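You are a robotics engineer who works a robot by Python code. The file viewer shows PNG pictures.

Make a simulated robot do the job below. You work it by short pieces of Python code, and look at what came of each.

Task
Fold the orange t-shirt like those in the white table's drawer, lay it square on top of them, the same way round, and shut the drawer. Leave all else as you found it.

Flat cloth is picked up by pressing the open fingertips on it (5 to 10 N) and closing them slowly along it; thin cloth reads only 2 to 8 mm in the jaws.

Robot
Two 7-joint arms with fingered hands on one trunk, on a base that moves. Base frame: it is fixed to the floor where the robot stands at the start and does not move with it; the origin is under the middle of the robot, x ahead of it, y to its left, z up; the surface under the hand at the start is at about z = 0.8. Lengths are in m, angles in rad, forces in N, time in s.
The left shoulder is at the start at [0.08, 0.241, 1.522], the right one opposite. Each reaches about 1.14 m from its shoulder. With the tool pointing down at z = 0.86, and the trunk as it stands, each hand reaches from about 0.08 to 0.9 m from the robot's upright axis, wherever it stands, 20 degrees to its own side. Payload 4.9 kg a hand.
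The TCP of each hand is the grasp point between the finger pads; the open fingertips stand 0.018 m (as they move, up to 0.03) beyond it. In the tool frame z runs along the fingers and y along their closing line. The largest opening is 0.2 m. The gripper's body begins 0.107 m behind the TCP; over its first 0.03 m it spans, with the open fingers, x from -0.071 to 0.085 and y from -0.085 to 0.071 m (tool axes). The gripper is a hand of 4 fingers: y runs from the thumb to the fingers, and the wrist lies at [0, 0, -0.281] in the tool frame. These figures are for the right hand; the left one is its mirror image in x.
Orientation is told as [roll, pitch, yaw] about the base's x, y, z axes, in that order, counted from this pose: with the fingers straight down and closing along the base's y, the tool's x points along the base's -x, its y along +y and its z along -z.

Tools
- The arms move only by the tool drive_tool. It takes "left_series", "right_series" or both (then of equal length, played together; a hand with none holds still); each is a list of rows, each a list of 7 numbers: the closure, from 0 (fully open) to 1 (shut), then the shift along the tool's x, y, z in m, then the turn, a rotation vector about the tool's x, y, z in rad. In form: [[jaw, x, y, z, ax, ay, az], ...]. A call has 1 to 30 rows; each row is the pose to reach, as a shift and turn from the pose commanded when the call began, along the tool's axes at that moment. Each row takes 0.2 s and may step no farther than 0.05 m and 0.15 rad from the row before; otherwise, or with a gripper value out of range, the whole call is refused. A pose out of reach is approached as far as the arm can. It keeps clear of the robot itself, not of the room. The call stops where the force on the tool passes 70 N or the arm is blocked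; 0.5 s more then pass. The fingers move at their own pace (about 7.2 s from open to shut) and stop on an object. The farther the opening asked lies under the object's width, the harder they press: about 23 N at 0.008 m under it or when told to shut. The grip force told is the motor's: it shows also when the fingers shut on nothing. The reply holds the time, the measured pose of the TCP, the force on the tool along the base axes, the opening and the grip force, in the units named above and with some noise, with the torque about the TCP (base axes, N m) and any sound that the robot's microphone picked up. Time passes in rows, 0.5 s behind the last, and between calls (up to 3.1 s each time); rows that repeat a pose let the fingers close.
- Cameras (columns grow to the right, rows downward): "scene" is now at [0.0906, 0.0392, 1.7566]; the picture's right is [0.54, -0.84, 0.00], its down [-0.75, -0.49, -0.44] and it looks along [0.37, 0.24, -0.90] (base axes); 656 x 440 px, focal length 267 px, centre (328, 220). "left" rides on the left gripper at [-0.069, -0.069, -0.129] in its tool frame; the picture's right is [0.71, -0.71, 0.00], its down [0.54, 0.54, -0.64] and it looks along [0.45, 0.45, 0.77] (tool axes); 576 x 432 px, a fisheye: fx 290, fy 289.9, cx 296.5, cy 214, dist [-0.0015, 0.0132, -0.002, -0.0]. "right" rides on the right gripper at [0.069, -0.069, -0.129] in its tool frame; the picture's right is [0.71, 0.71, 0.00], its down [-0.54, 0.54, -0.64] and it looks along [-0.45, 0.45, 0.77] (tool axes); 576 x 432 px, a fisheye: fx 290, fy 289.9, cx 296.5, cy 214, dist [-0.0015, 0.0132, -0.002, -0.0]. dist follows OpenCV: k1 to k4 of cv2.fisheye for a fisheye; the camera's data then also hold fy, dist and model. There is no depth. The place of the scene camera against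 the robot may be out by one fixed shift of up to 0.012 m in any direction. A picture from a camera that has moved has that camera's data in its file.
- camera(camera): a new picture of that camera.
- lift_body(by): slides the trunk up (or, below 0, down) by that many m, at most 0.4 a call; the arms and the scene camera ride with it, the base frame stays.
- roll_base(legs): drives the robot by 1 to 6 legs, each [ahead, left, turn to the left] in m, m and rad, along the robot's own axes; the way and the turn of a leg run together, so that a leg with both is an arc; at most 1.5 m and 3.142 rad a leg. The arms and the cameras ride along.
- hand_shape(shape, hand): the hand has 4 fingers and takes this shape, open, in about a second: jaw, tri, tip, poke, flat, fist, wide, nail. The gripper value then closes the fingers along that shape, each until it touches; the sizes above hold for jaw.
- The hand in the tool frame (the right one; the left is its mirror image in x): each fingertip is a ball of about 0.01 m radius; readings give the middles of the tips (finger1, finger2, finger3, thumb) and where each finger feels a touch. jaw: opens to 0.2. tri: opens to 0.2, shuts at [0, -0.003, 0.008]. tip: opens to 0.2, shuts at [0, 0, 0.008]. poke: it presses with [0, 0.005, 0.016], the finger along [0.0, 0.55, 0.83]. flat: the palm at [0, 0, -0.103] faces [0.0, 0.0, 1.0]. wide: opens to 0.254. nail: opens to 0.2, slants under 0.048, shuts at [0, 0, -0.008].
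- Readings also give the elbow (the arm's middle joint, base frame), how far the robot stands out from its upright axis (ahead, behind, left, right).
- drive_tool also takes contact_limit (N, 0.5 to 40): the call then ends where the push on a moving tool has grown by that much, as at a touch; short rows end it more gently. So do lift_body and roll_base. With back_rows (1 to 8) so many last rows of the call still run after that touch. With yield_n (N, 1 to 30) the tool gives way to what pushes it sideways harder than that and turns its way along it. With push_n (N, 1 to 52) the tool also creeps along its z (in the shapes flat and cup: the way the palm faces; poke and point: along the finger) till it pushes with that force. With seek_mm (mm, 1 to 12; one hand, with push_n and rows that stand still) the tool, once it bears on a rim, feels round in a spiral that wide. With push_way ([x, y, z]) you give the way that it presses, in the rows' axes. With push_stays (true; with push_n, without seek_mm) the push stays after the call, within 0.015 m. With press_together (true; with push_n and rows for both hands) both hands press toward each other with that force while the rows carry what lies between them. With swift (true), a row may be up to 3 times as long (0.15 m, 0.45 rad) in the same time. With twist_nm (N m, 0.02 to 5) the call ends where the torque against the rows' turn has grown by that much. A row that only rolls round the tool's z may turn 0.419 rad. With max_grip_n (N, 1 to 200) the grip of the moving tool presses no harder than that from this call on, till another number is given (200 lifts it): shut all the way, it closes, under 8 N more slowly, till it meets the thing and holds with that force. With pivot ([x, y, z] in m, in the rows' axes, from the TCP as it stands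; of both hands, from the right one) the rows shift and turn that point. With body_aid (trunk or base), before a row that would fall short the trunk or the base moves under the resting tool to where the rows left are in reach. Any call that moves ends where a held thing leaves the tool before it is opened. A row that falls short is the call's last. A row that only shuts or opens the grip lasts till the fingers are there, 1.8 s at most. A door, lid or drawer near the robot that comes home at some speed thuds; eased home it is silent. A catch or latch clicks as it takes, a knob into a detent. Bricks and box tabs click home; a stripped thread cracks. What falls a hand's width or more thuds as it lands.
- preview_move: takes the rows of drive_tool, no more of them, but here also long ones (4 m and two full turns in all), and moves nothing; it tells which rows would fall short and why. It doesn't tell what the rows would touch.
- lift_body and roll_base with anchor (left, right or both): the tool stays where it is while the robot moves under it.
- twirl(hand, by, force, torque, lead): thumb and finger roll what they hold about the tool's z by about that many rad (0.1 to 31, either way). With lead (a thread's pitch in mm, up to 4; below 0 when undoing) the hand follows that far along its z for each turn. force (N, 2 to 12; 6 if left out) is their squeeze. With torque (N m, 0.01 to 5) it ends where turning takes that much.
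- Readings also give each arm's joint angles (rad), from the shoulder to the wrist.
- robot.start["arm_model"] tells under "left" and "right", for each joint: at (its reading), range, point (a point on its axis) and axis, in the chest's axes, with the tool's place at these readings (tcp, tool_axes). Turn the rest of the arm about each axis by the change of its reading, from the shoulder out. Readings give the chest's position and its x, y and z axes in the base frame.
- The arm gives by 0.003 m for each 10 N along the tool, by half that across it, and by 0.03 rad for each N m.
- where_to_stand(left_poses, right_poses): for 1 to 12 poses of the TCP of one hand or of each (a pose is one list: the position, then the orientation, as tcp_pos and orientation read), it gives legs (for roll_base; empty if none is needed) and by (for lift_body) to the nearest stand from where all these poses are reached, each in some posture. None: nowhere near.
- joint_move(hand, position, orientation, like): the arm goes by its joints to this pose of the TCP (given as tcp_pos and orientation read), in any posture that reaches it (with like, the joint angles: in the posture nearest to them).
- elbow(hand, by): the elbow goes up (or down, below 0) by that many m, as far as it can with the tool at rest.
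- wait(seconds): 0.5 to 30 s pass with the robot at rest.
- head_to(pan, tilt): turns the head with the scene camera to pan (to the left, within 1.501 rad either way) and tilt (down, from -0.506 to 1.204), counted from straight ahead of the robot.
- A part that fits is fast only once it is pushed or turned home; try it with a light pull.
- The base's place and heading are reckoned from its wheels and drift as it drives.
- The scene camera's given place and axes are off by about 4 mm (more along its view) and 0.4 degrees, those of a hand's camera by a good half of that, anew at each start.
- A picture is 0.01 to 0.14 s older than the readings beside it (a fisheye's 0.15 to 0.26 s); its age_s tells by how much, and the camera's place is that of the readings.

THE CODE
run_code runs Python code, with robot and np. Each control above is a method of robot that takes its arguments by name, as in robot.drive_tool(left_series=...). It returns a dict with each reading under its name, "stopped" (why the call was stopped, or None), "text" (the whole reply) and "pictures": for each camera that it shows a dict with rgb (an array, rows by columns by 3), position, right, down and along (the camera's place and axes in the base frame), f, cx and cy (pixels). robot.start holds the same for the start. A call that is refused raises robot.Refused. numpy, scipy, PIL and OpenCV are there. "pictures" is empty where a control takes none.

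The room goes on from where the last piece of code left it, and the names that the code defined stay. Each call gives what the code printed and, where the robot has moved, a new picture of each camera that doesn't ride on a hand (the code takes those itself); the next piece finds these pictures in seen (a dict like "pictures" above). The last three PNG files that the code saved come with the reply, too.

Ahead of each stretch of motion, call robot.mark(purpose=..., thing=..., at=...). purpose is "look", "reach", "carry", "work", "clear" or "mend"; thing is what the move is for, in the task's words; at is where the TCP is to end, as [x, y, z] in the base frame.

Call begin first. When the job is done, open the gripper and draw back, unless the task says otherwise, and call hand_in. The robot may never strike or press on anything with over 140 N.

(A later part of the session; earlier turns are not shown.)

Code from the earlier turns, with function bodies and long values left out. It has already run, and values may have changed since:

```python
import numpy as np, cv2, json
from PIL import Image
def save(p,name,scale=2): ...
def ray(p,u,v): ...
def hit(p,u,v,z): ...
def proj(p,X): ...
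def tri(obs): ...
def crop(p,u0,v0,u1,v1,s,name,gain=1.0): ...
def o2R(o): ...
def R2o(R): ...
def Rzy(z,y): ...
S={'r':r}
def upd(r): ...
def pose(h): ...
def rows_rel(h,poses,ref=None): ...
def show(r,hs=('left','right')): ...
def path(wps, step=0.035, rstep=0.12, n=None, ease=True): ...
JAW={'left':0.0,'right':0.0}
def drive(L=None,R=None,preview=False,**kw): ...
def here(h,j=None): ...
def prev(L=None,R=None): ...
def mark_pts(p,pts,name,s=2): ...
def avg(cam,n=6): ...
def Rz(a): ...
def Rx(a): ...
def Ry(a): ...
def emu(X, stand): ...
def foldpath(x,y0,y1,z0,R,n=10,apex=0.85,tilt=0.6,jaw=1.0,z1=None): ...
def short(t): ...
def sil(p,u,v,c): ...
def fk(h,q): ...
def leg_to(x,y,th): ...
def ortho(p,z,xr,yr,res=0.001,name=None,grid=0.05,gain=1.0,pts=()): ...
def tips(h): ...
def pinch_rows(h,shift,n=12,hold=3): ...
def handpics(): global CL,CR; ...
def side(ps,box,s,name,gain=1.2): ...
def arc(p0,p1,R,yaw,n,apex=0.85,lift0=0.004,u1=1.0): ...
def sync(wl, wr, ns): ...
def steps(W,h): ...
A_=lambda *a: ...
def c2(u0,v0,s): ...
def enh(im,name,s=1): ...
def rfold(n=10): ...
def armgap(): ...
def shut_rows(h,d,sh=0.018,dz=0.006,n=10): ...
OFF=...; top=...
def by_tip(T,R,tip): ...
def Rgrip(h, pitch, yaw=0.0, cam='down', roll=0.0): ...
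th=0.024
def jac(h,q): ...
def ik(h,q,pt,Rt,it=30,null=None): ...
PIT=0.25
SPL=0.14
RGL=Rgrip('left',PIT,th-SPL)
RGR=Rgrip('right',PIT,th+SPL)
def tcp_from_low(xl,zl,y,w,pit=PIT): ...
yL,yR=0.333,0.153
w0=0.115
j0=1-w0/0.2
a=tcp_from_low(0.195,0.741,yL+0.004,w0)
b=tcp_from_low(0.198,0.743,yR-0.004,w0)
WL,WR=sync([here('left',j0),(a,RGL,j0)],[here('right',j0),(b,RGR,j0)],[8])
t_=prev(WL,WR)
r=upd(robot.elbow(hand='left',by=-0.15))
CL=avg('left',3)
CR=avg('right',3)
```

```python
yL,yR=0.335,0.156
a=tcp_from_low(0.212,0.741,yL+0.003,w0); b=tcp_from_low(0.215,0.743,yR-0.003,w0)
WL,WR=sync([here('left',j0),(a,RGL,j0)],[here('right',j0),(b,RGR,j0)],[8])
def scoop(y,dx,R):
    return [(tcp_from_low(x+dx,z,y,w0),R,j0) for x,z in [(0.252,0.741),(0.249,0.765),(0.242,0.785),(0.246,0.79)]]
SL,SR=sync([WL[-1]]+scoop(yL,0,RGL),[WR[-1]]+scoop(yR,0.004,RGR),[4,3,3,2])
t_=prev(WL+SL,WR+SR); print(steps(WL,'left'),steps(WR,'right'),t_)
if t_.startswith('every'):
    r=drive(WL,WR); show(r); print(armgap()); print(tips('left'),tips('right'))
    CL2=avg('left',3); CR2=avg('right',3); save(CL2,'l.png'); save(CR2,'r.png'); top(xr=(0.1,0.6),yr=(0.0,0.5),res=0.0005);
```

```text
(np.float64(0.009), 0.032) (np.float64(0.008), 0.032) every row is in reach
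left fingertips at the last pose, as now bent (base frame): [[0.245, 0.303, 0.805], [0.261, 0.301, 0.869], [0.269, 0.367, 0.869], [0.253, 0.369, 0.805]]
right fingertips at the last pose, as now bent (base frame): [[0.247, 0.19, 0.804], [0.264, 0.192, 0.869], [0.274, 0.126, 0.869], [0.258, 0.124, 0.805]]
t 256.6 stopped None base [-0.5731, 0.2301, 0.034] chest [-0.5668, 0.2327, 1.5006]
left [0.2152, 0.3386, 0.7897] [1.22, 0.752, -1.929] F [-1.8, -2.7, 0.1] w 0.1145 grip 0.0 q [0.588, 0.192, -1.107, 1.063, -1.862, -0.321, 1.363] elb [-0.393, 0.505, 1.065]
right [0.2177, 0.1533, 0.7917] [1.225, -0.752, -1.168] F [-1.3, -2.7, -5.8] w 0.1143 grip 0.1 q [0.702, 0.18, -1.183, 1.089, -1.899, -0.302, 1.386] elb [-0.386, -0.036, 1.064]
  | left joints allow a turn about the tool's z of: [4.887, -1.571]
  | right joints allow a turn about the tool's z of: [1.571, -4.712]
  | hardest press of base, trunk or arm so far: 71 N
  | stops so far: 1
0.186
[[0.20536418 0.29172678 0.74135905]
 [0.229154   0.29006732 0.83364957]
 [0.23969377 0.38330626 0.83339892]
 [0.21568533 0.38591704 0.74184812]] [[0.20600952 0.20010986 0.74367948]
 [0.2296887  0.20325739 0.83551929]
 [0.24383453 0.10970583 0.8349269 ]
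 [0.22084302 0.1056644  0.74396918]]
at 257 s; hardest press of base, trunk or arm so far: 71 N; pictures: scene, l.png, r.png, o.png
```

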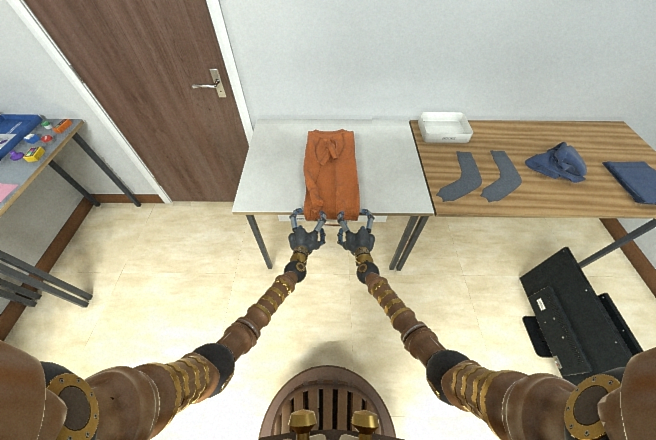

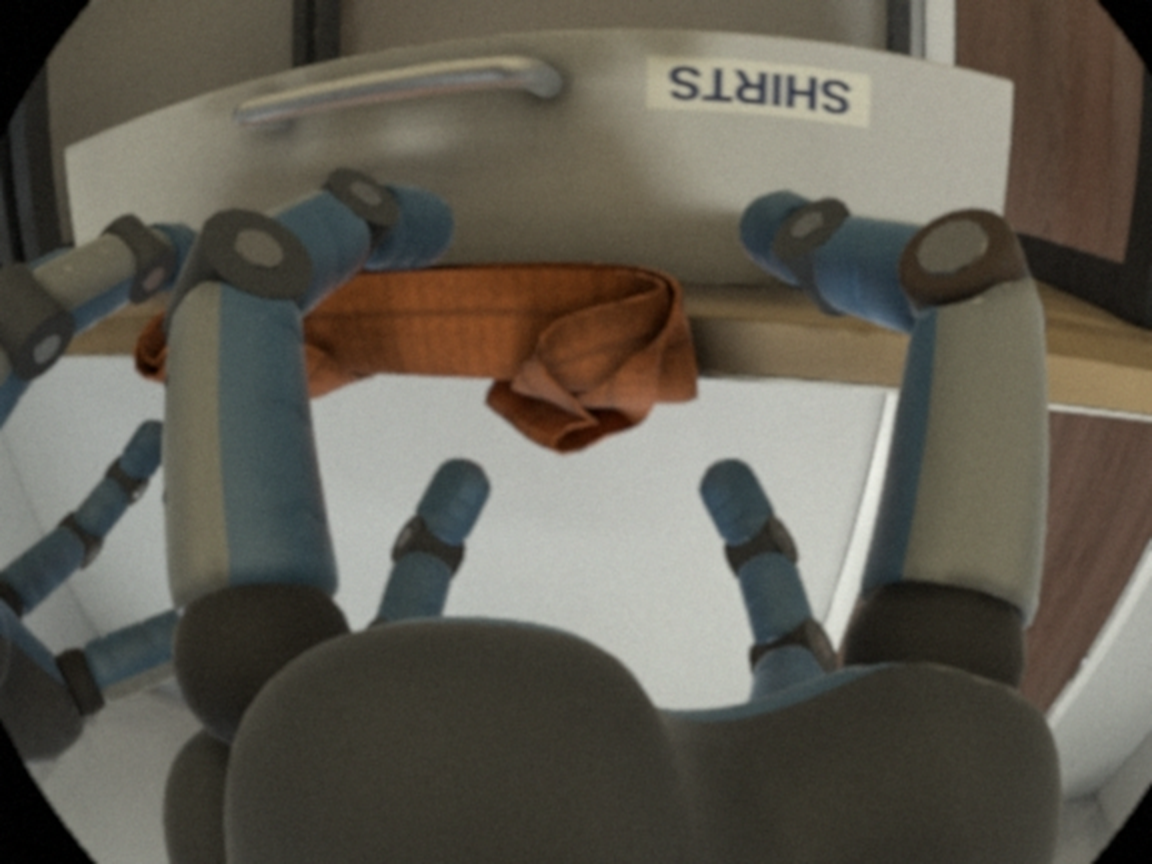

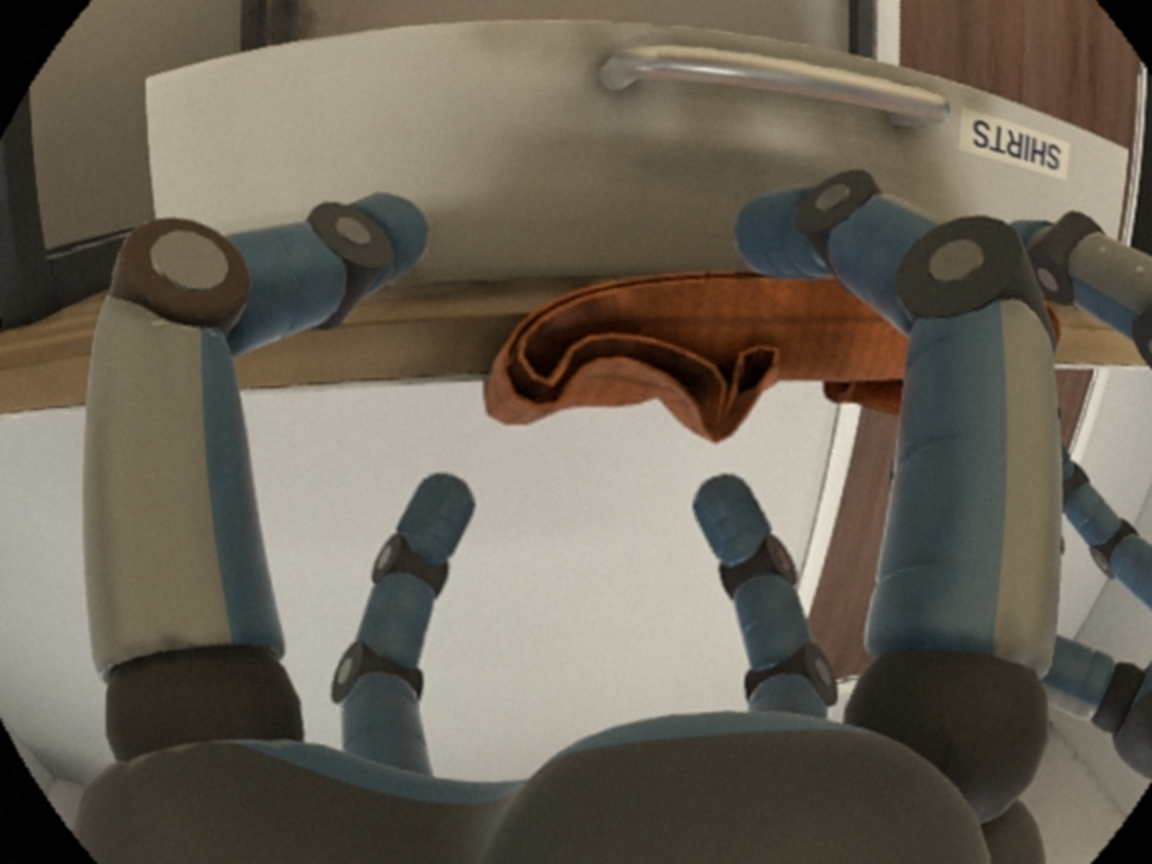

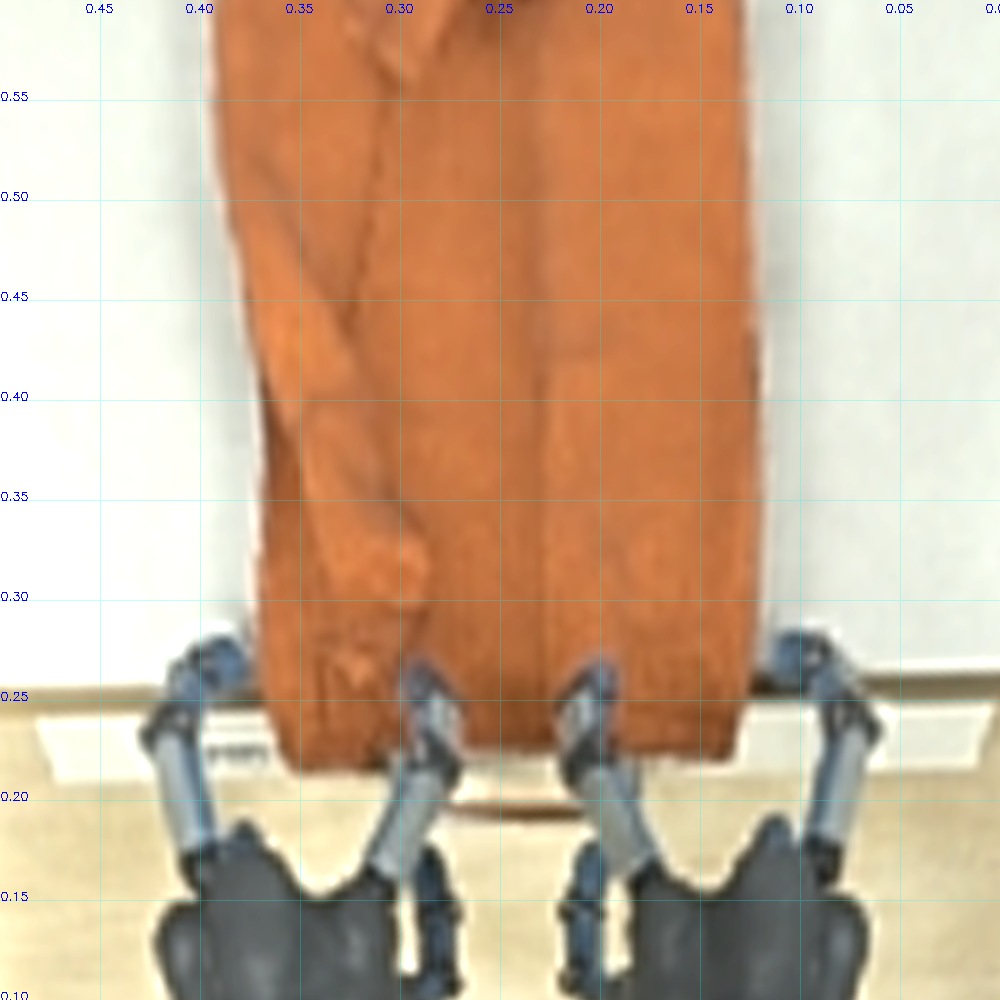

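```python
def line_xz(obs,d=(-0.03,1,0)):
    # a line of direction d seen in several views: the point of it at y=0.25
    d=np.array(d,float); A=[];b=[]
    for c,u,v in obs:
        n=np.cross(ray(c,u/2,v/2),d); n/=np.linalg.norm(n); A.append([n[0],n[2]]); b.append(n@c['position']-n[1]*0.25)
    return np.round(np.linalg.lstsq(np.array(A),np.array(b),rcond=None)[0],4)
print('hem L',line_xz([(CL,570,213),(CL2,560,263)]),'hem R',line_xz([(CR,680,220),(CR2,700,273)]))
print('edge L',line_xz([(CL,1000,329),(CL2,800,378)]),'edge R',line_xz([(CR,150,342),(CR2,400,380)]))
print('under L',line_xz([(CL,1000,279),(CL2,800,326)]),'under R',line_xz([(CR,150,288),(CR2,400,320)]))
print('handle',line_xz([(CL,440,80),(CL2,440,77)]),line_xz([(CR,740,80),(CR2,760,68)]))
print('corner',tri([(CL,660/2,217/2),(CL2,675/2,280/2)]),tri([(CR,515/2,245/2),(CR2,515/2,325/2)]))
```

```text
hem L [0.2599 0.7585] hem R [0.2484 0.7632]
edge L [0.2699 0.798 ] edge R [0.2731 0.8042]
under L [0.2613 0.7762] under R [0.2659 0.779 ]
handle [0.2618 0.692 ] [0.2702 0.6891]
corner (array([0.25001776, 0.36116752, 0.76174036]), [array([-0.2,  0. ]), array([ 0.3, -0. ])]) (array([0.24089192, 0.13193845, 0.77580103]), [array([1.5, 0.1]), array([-1.9,  0. ])])
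at 257 s; hardest press of base, trunk or arm so far: 71 N; pictures: none, as the robot has not moved
```

```python
def by_inner(h,x,z):
    # TCP that puts the inner lower fingertip at x,z
    T=tips(h); low=T[np.argsort(T[:,2])[:2]]; inner=low[np.argmin(abs(low[:,1]-0.245))]
    p,_=pose(h); return A_(p[0]+x-inner[0],{'left':yL,'right':yR}[h],p[2]+z-inner[2])
PL=[(0.269,0.741),(0.269,0.751),(0.246,0.762),(0.237,0.775),(0.237,0.789)]
PR=[(0.267,0.745),(0.267,0.755),(0.247,0.765),(0.239,0.777),(0.239,0.79)]
WL,WR=sync([here('left')]+[(by_inner('left',*q),RGL,j0) for q in PL],[here('right')]+[(by_inner('right',*q),RGR,j0) for q in PR],[5,2,4,3,2])
t_=prev(WL,WR); print(steps(WL,'left'),steps(WR,'right'),short(t_))
if t_.startswith('every'):
    r=drive(WL,WR); show(r); print(armgap()); print(tips('left'),tips('right'))
    handpics(); top(xr=(0.1,0.6),yr=(0.0,0.5),res=0.0005);
```

```text
(np.float64(0.019), 0.001) (np.float64(0.018), 0.001) every row is in reach / left 
t 260.7 stopped None base [-0.5732, 0.2301, 0.034] chest [-0.5668, 0.2325, 1.5006]
left [0.2457, 0.3355, 0.8369] [1.227, 0.756, -1.929] F [-3.9, -1.2, 0.2] w 0.1138 grip 0.0 q [0.504, 0.197, -0.97, 1.159, -1.564, -0.257, 1.016] elb [-0.386, 0.502, 1.067]
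right [0.251, 0.1567, 0.8385] [1.225, -0.758, -1.164] F [-0.5, -2.1, -4.6] w 0.1148 grip 0.0 q [0.581, 0.188, -1.011, 1.178, -1.557, -0.232, 0.997] elb [-0.377, -0.0319, 1.066]
  | left_touch: [-, -, -, [0.0062, -0.0707, 0.0189]]
  | left joints allow a turn about the tool's z of: [4.014, -1.92]
  | right joints allow a turn about the tool's z of: [2.094, -4.014]
  | hardest press of base, trunk or arm so far: 71 N
  | stops so far: 1
0.178
[[0.23593919 0.28876849 0.78840688]
 [0.25914944 0.28681566 0.88083913]
 [0.27013667 0.38000327 0.88083744]
 [0.24670777 0.38290702 0.78914543]] [[0.23923672 0.20319732 0.79019447]
 [0.26268505 0.20694573 0.88207094]
 [0.27720572 0.11344975 0.88202822]
 [0.25444653 0.10881509 0.79104037]]
at 261 s; hardest press of base, trunk or arm so far: 71 N; pictures: scene, l.png, r.png, o.png
```

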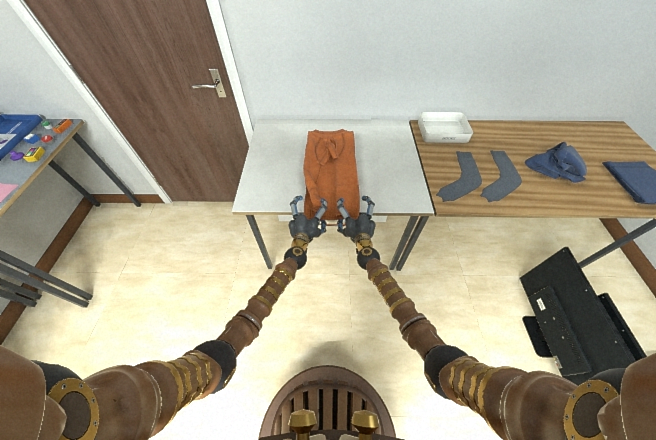

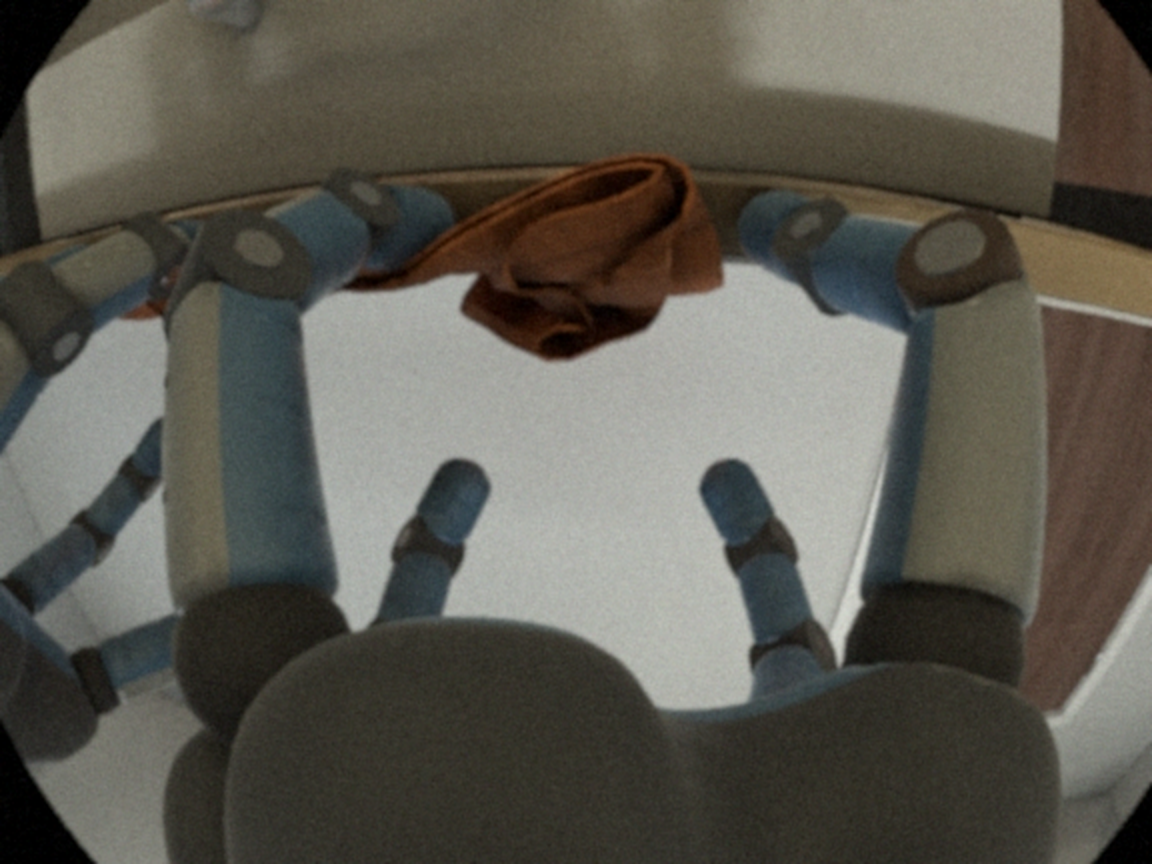

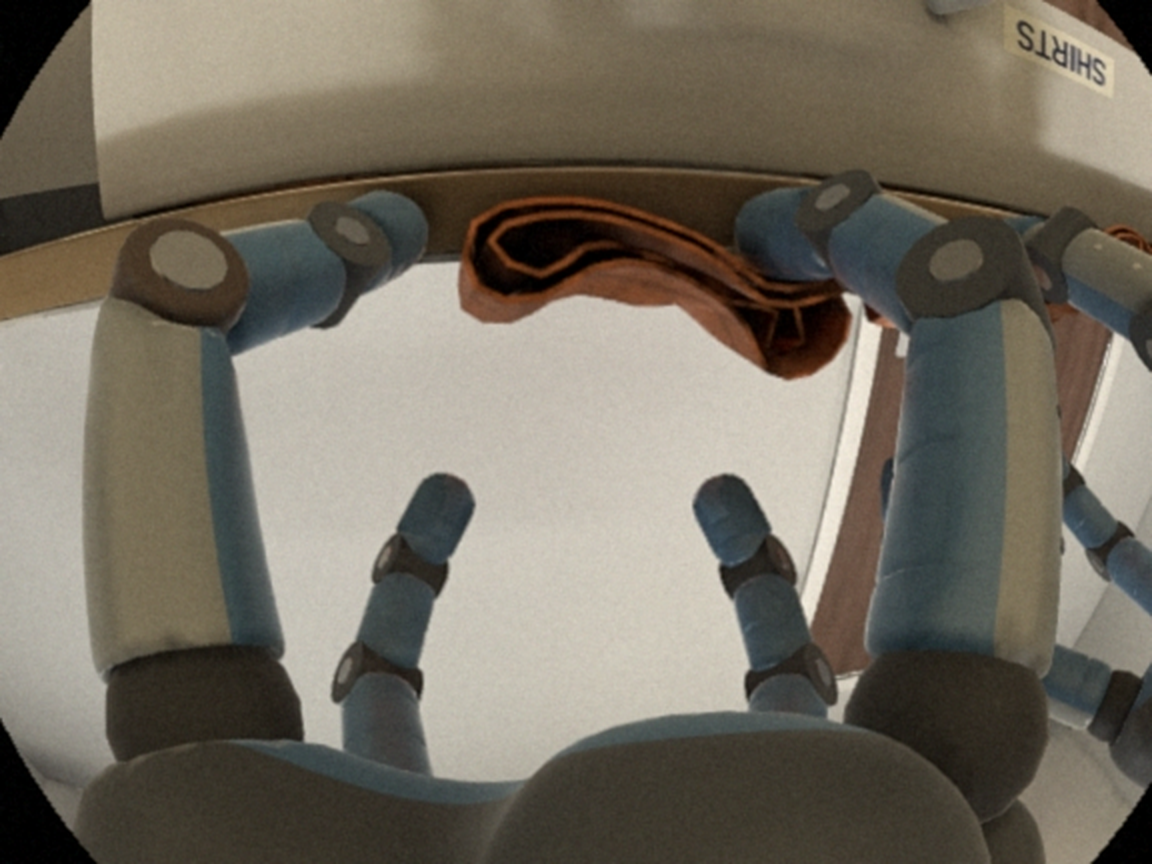

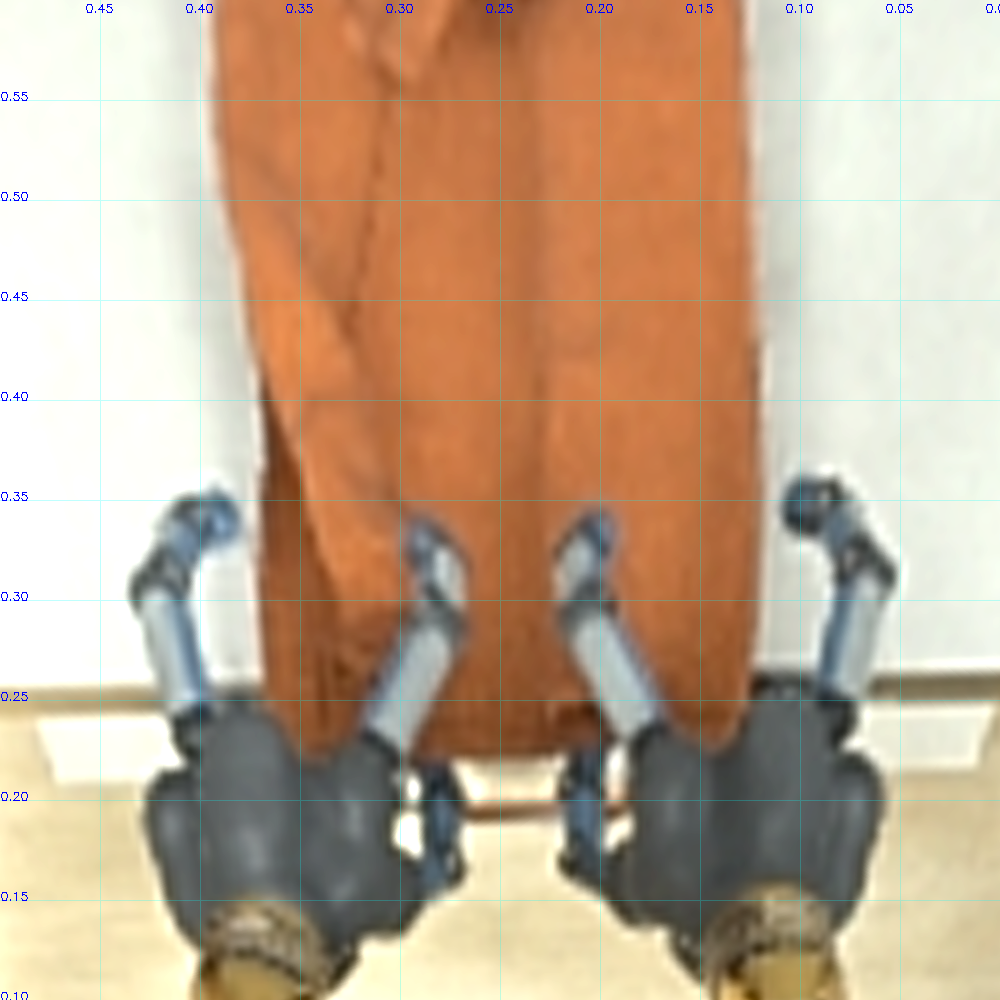

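```python
import inspect
show(S['r'])
handpics()
PS=avg('scene',4)
Image.fromarray(cv2.resize(PS['rgb'],None,fx=2,fy=2,interpolation=cv2.INTER_CUBIC)).save('s.png')
for h in ('left','right'): print(h,np.round(tips(h),4))
print(PIT,yL,yR,JAW,OFF)
```

```text
t 260.7 stopped None base [-0.5732, 0.2301, 0.034] chest [-0.5668, 0.2325, 1.5006]
left [0.2457, 0.3355, 0.8369] [1.227, 0.756, -1.929] F [-3.9, -1.2, 0.2] w 0.1138 grip 0.0 q [0.504, 0.197, -0.97, 1.159, -1.564, -0.257, 1.016] elb [-0.386, 0.502, 1.067]
right [0.251, 0.1567, 0.8385] [1.225, -0.758, -1.164] F [-0.5, -2.1, -4.6] w 0.1148 grip 0.0 q [0.581, 0.188, -1.011, 1.178, -1.557, -0.232, 0.997] elb [-0.377, -0.0319, 1.066]
  | left_touch: [-, -, -, [0.0062, -0.0707, 0.0189]]
  | left joints allow a turn about the tool's z of: [4.014, -1.92]
  | right joints allow a turn about the tool's z of: [2.094, -4.014]
  | hardest press of base, trunk or arm so far: 71 N
  | stops so far: 1
left [[0.2359 0.2888 0.7884]
 [0.2591 0.2868 0.8808]
 [0.2701 0.38   0.8808]
 [0.2467 0.3829 0.7891]]
right [[0.2392 0.2032 0.7902]
 [0.2627 0.2069 0.8821]
 [0.2772 0.1134 0.882 ]
 [0.2544 0.1088 0.791 ]]
0.25 0.335 0.156 {'left': np.float64(0.42500000000000004), 'right': np.float64(0.42500000000000004)} [0.008 0.008 0.   ]
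at 261 s; hardest press of base, trunk or arm so far: 71 N; pictures: l.png, r.png, s.png
```

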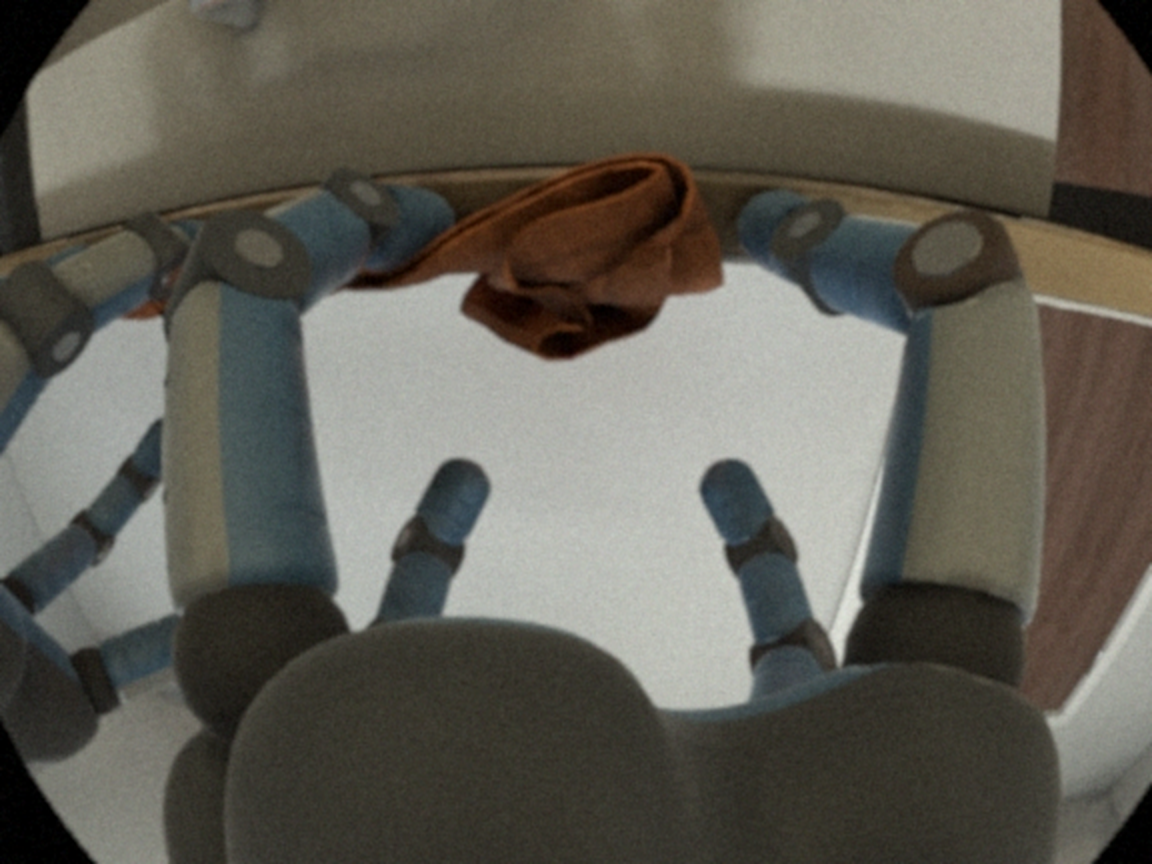

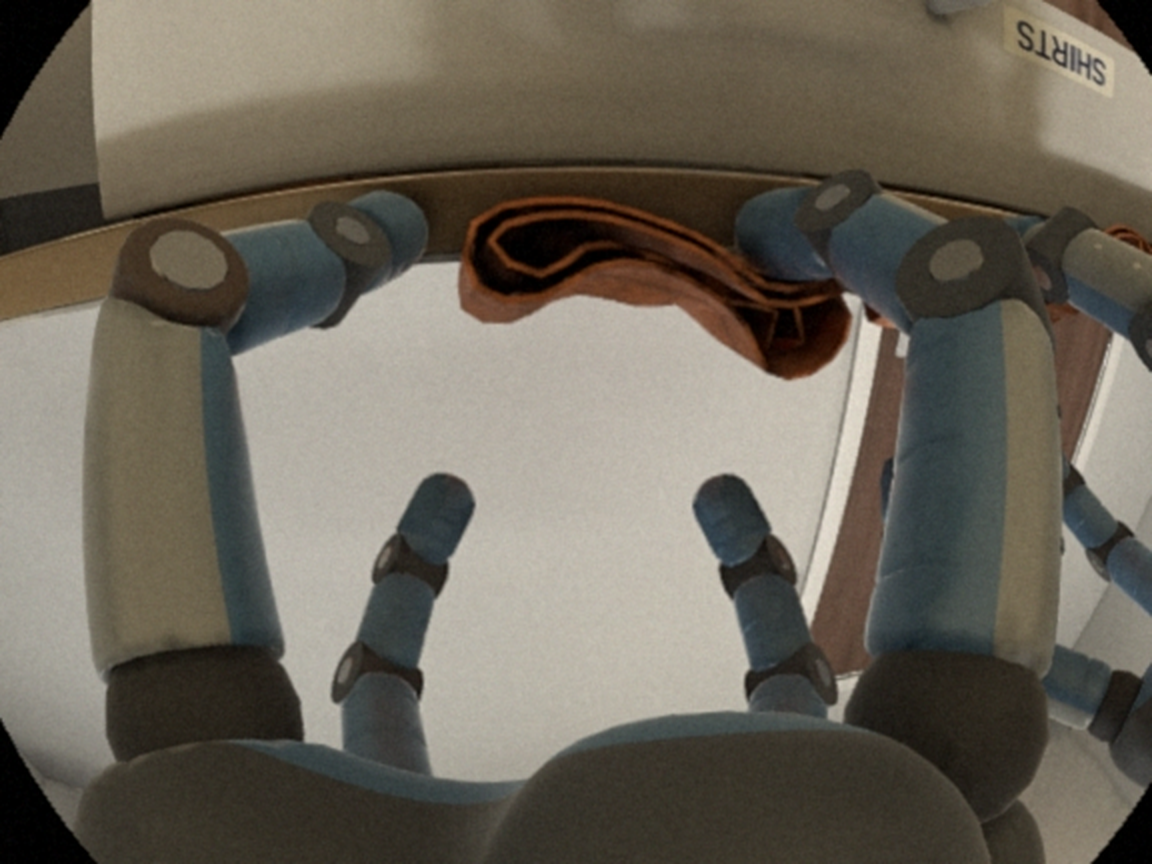

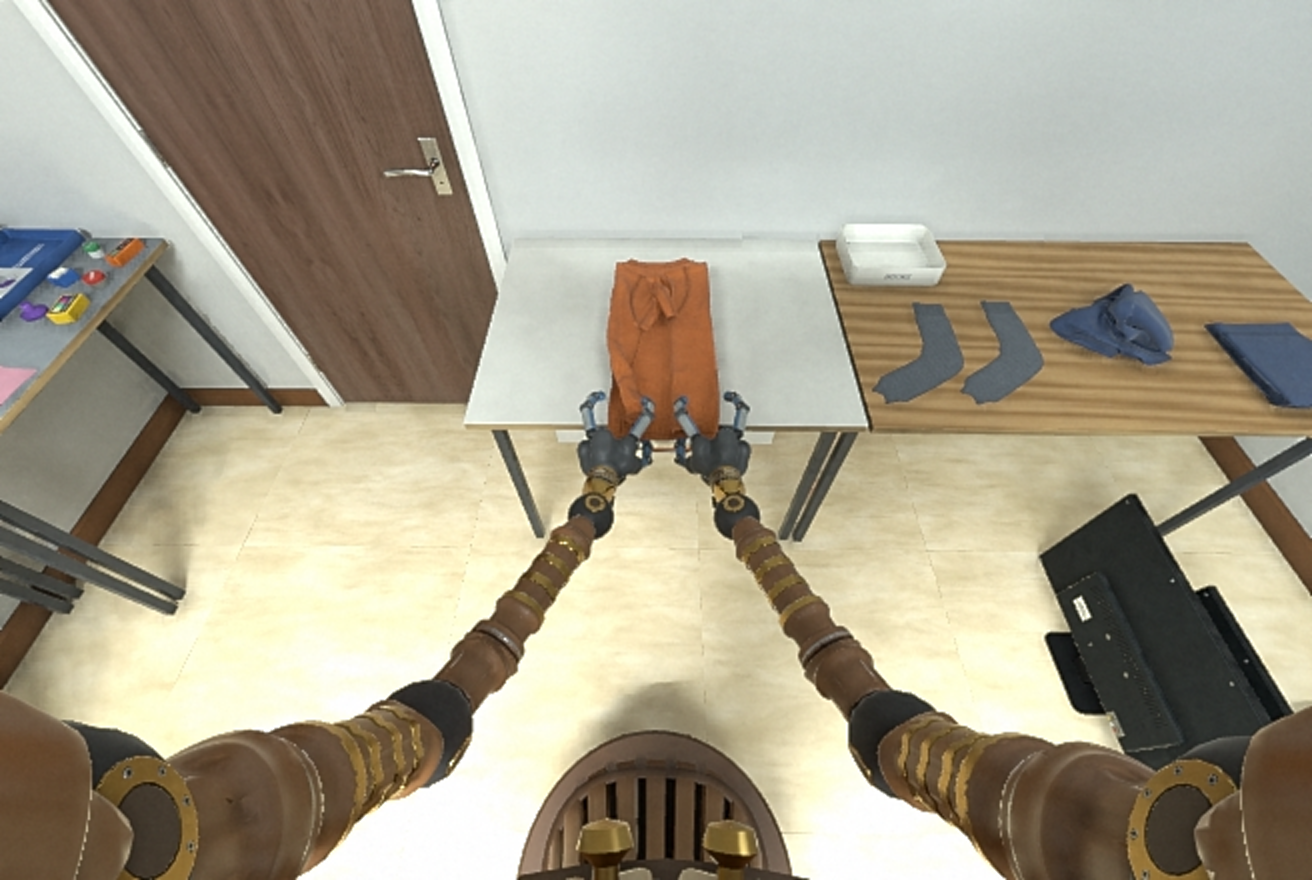

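```python
pl,Rl=pose('left'); pr,Rr=pose('right')
wl=[(pl,RGL,0.425),(A_(0.239,0.335,0.808),RGL,0.58),(A_(0.238,0.335,0.808),RGL,0.78),(A_(0.238,0.335,0.814),RGL,1.0)]
wr=[(pr,RGR,0.425),(A_(0.245,0.156,0.812),RGR,0.58),(A_(0.244,0.156,0.810),RGR,0.78),(A_(0.243,0.156,0.814),RGR,1.0)]
L,R=sync(wl,wr,[5,7,8])
L+= [L[-1]]*3; R+=[R[-1]]*3
print(steps(L,'left'),steps(R,'right')); print(prev(L,R))
robot.mark(purpose='reach',thing='hem of the orange t-shirt',at=[0.24,0.245,0.814])
r=drive(L,R); show(r); handpics()
```

```text
(np.float64(0.009), 0.003) (np.float64(0.008), 0.003)
every row is in reach
left fingertips at the last pose, as now bent (base frame): [[0.23, 0.288, 0.767], [0.253, 0.285, 0.859], [0.264, 0.38, 0.859], [0.242, 0.382, 0.767]]
right fingertips at the last pose, as now bent (base frame): [[0.232, 0.202, 0.766], [0.255, 0.206, 0.857], [0.27, 0.112, 0.857], [0.247, 0.109, 0.766]]
t 269.0 stopped None base [-0.5731, 0.2301, 0.034] chest [-0.5662, 0.2324, 1.5006]
left [0.2395, 0.3346, 0.8145] [1.224, 0.756, -1.93] F [-1.2, -3.0, -0.9] w 0.0272 grip 23.1 q [0.508, 0.218, -1.023, 1.091, -1.712, -0.297, 1.211] elb [-0.379, 0.505, 1.069]
right [0.2427, 0.1563, 0.8134] [1.225, -0.758, -1.164] F [0.6, -2.5, -4.1] w 0.0245 grip 23.6 q [0.602, 0.211, -1.086, 1.105, -1.751, -0.279, 1.241] elb [-0.37, -0.037, 1.068]
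  | left_mean force: [-1.27, -2.96, -0.89]
  | right_mean force: [0.23, -2.55, -4.34]
  | left joints allow a turn about the tool's z of: [4.363, -1.745]
  | right joints allow a turn about the tool's z of: [1.745, -5.061]
  | hardest press of base, trunk or arm so far: 71 N
  | stops so far: 1
at 269 s; hardest press of base, trunk or arm so far: 71 N; pictures: scene, l.png, r.png
```

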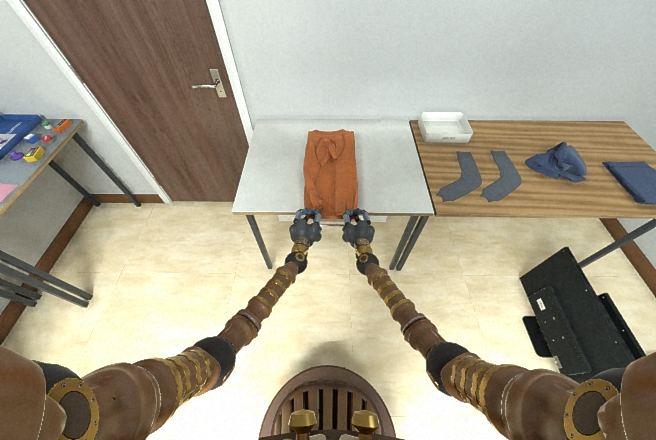

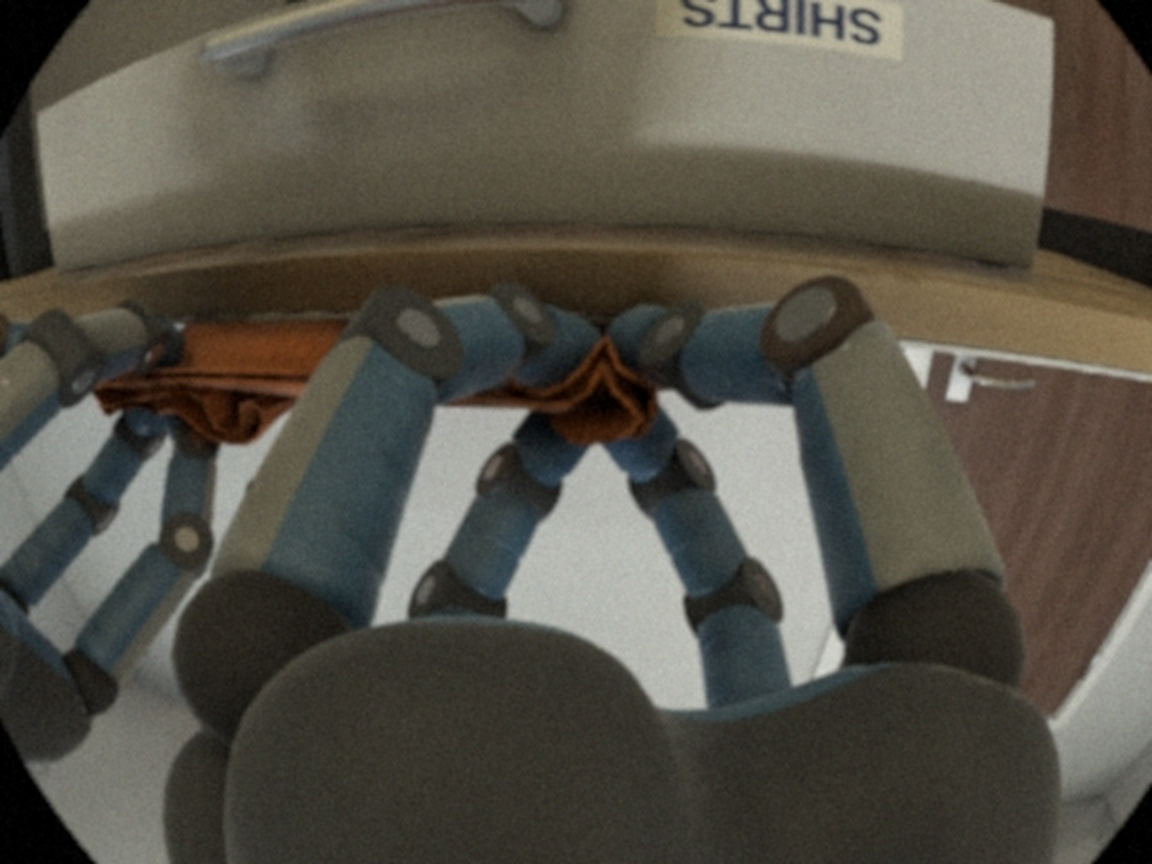

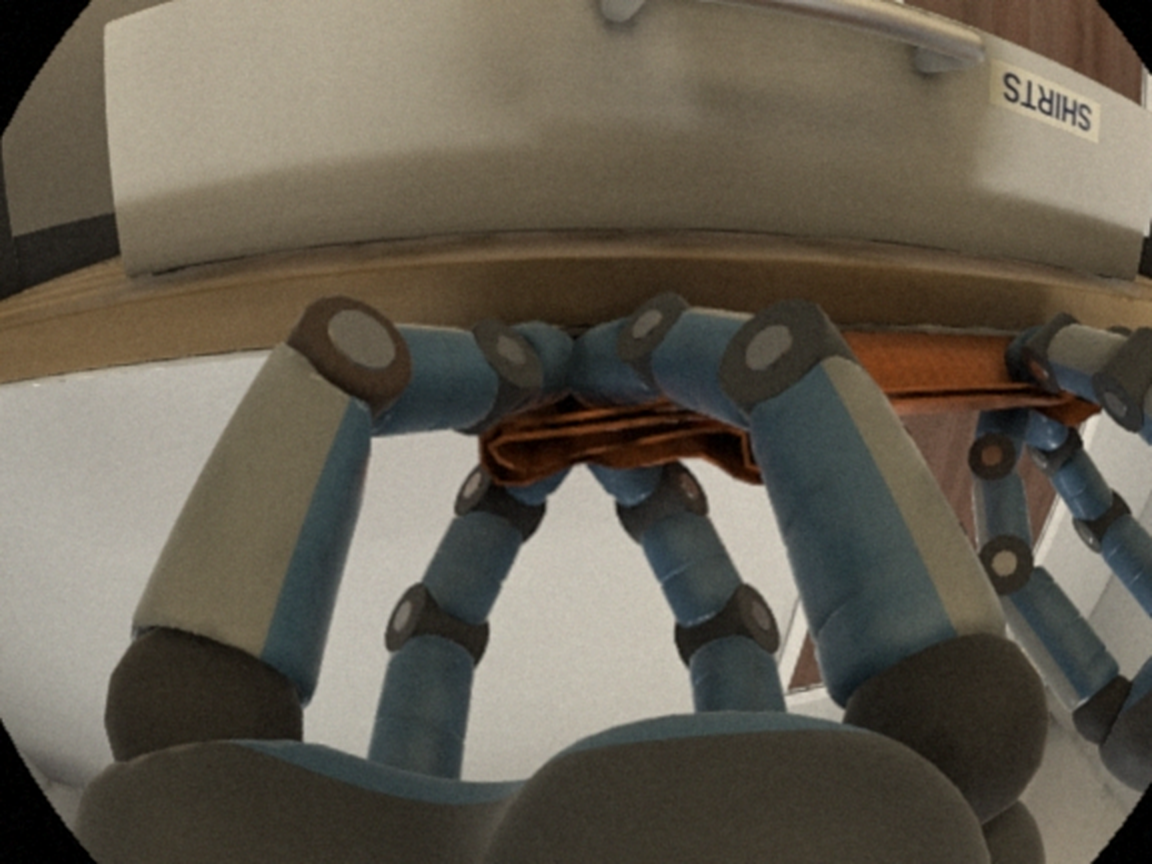

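```python
am=robot.start['arm_model']
print([ (j['range']) for j in am['left']['joints']] if 'joints' in am['left'] else am['left'])
YAW=0.03
def pair(x,z,pit,y=None,yaw=YAW,half=0.0892,j=1.0):
    y=0.2455+0.035*(x-0.241) if y is None else y
    Q=Rz(yaw)@Ry(pit-0.25)@Rz(-YAW); a=Rz(yaw)@A_(0,half,0); c=A_(x,y,z)
    return (c+a,Q@RGL,j),(c-a,Q@RGR,j)
def pairs(lst,ns,first=True):
    P=[pair(*a) if not isinstance(a,dict) else pair(**a) for a in lst]
    wl=([here('left')] if first else [])+[p[0] for p in P]; wr=([here('right')] if first else [])+[p[1] for p in P]
    return sync(wl,wr,ns)
d2=np.radians
La,Ra=pairs([(0.236,0.85,d2(22)),(0.20,0.94,d2(45)),(0.155,1.005,d2(62)),(0.135,1.025,d2(68))],[4,6,5,4])
print(steps(La,'left'),steps(Ra,'right')); print(prev(La,Ra))
for bx in (-0.2,-0.15,-0.1,-0.05):
  for pit in (115,130):
    Lc,Rc=pairs([(0.38,1.03,d2(80)),(0.45,1.0,d2(105)),(0.53,0.93,d2(112)),(0.60,0.85,d2(pit))],[3,3,3],first=False)
    st=(bx,0.245,0.034,1.5)
    print(bx,pit,short(prev(La+emu(Lc,st),Ra+emu(Rc,st))) if 0 else prev(La[::3]+emu(Lc,st),Ra[::3]+emu(Rc,st))[:400].split('fingertips')[0])
```

```text
{'at': [0.64036, -0.19129, 0.10786, 2.18428, 0.02356, -1.9916, 0.83427], 'range': [[-1.8675, 1.8675], [-1.15192, 2.16421], [-2.56563, 2.56563], [0.03491, 2.56563], [-2.86234, 2.86234], [-2.00713, 2.00713], [-3.00197, 3.00197]], 'point': [[0.077, 0.2391, 0.1109], [0.0772, 0.2392, 0.0006], [0.057, 0.2241, -0.1312], [0.0396, 0.2166, -0.4464], [0.1407, 0.3097, -0.4296], [0.33, 0.4816, -0.3138], [0.3303, 0.4817, -0.3838]], 'axis': [[-0.0018, -0.0011, 1.0], [0.5975, -0.8019, 0.0002], [0.1507, 0.1125, 0.9822], [0.6788, -0.7341, -0.0201], [-0.6744, -0.6124, -0.4125], [0.6718, -0.7408, 0.0014], [-0.0042, -0.002, 1.0]], 'slides': [False, False, False, False, False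, False, False], 'tcp': [0.3312, 0.4821, -0.5946], 'tool_axes': [[-1.0, -0.0001, -0.0042], [-0.0001, 1.0, 0.002], [0.0042, 0.002, -1.0]]}
(np.float64(0.018), 0.067) (np.float64(0.018), 0.067)
every row is in reach
left fingertips at the last pose, as now bent (base frame): [[0.123, 0.323, 1.019], [0.143, 0.324, 1.028], [0.141, 0.338, 1.026], [0.123, 0.343, 1.016]]
right fingertips at the last pose, as now bent (base frame): [[0.129, 0.157, 1.02], [0.148, 0.16, 1.027], [0.149, 0.146, 1.025], [0.131, 0.141, 1.016]]
-0.2 115 left hand would fall short: row 15, 16 (row 15: the arm is stretched; short by 0.045 m and 0.017 rad; the last pose is in reach with the trunk moved by -0.25 m; with body_aid the robot looks for a place from which the rows are in reach)
right hand would fall short: row 15, 16 (row 15: the arm is stretched; short by 0.044 m and 0.017 rad; the last pose is in reach with the trunk moved by -0.2 m; wi
-0.2 130 left hand would fall short: row 14, 15, 16 (row 14: the arm is stretched; short by 0.017 m and 0.035 rad; no clear posture reaches the last pose from here; it does with the base 0.2 m ahead and 0.0 to the left and the trunk moved by -0.15; with body_aid the robot looks for a place from which the rows are in reach)
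right hand would fall short: row 14, 15, 16 (row 14: the arm is stretched; short by 
-0.15 115 left hand would fall short: row 16 (row 16: the arm is stretched; short by 0.02 m and 0.017 rad; the last pose is in reach with the trunk moved by -0.1 m; with body_aid the robot looks for a place from which the rows are in reach)
right hand would fall short: row 16 (row 16: the arm is stretched; short by 0.02 m and 0.017 rad; the last pose is in reach with the trunk moved by -0.1 m; with body_aid
-0.15 130 left hand would fall short: row 15, 16 (row 15: the arm is stretched; short by 0.032 m and 0.07 rad; the last pose is in reach with the trunk moved by -0.3 m; with body_aid the robot looks for a place from which the rows are in reach)
right hand would fall short: row 15, 16 (row 15: the arm is stretched; short by 0.032 m and 0.07 rad; the last pose is in reach with the trunk moved by -0.3 m; with 
-0.1 115 every row is in reach
left 
-0.1 130 left hand would fall short: row 15, 16 (row 15: the arm is stretched; short by 0.004 m and 0.017 rad; the last pose is in reach with the trunk moved by -0.15 m; with body_aid the robot looks for a place from which the rows are in reach)
right hand would fall short: row 15, 16 (row 15: the arm is stretched; short by 0.004 m and 0.017 rad; the last pose is in reach with the trunk moved by -0.15 m; w
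-0.05 115 every row is in reach
left 
-0.05 130 left hand would fall short: row 16 (row 16: the arm is stretched; short by 0.004 m and 0.017 rad; the last pose is in reach with the trunk moved by -0.05 m; with body_aid the robot looks for a place from which the rows are in reach)
right hand would fall short: row 16 (row 16: the arm is stretched; short by 0.004 m and 0.017 rad; the last pose is in reach with the trunk moved by -0.05 m; with body
at 274 s; hardest press of base, trunk or arm so far: 71 N; pictures: scene
```

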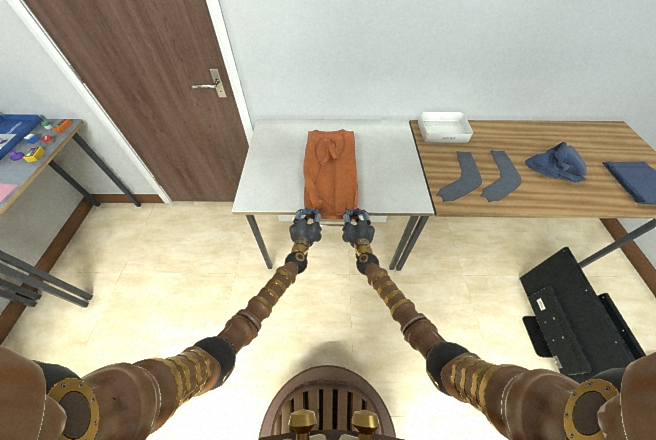

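```python
robot.mark(purpose='work',thing='orange t-shirt (lift the hem for the half fold)',at=[0.135,0.242,1.025])
r=drive(La,Ra); show(r); print(armgap())
top('o.png',z=0.806,xr=(0.1,0.9),yr=(-0.05,0.55)); handpics()
```

```text
t 278.1 stopped None base [-0.5731, 0.2301, 0.034] chest [-0.5649, 0.2323, 1.5001]
left [0.132, 0.3304, 1.0255] [0.365, 0.185, -2.356] F [0.2, -3.6, -1.6] w 0.027 grip 23.4 q [0.628, 0.524, -1.126, 1.887, 0.4, -1.676, -0.175] elb [-0.286, 0.592, 1.122]
right [0.1383, 0.1511, 1.0254] [0.356, -0.189, -0.73] F [0.0, -0.4, -3.8] w 0.0232 grip 23.4 q [0.707, 0.56, -1.194, 1.894, 0.442, -1.662, -0.168] elb [-0.266, -0.134, 1.13]
  | left joints allow a turn about the tool's z of: [4.189, -3.491]
  | right joints allow a turn about the tool's z of: [3.491, -4.189]
  | hardest press of base, trunk or arm so far: 71 N
  | stops so far: 1
0.179
at 279 s; hardest press of base, trunk or arm so far: 71 N; pictures: scene, o.png, l.png, r.png
```

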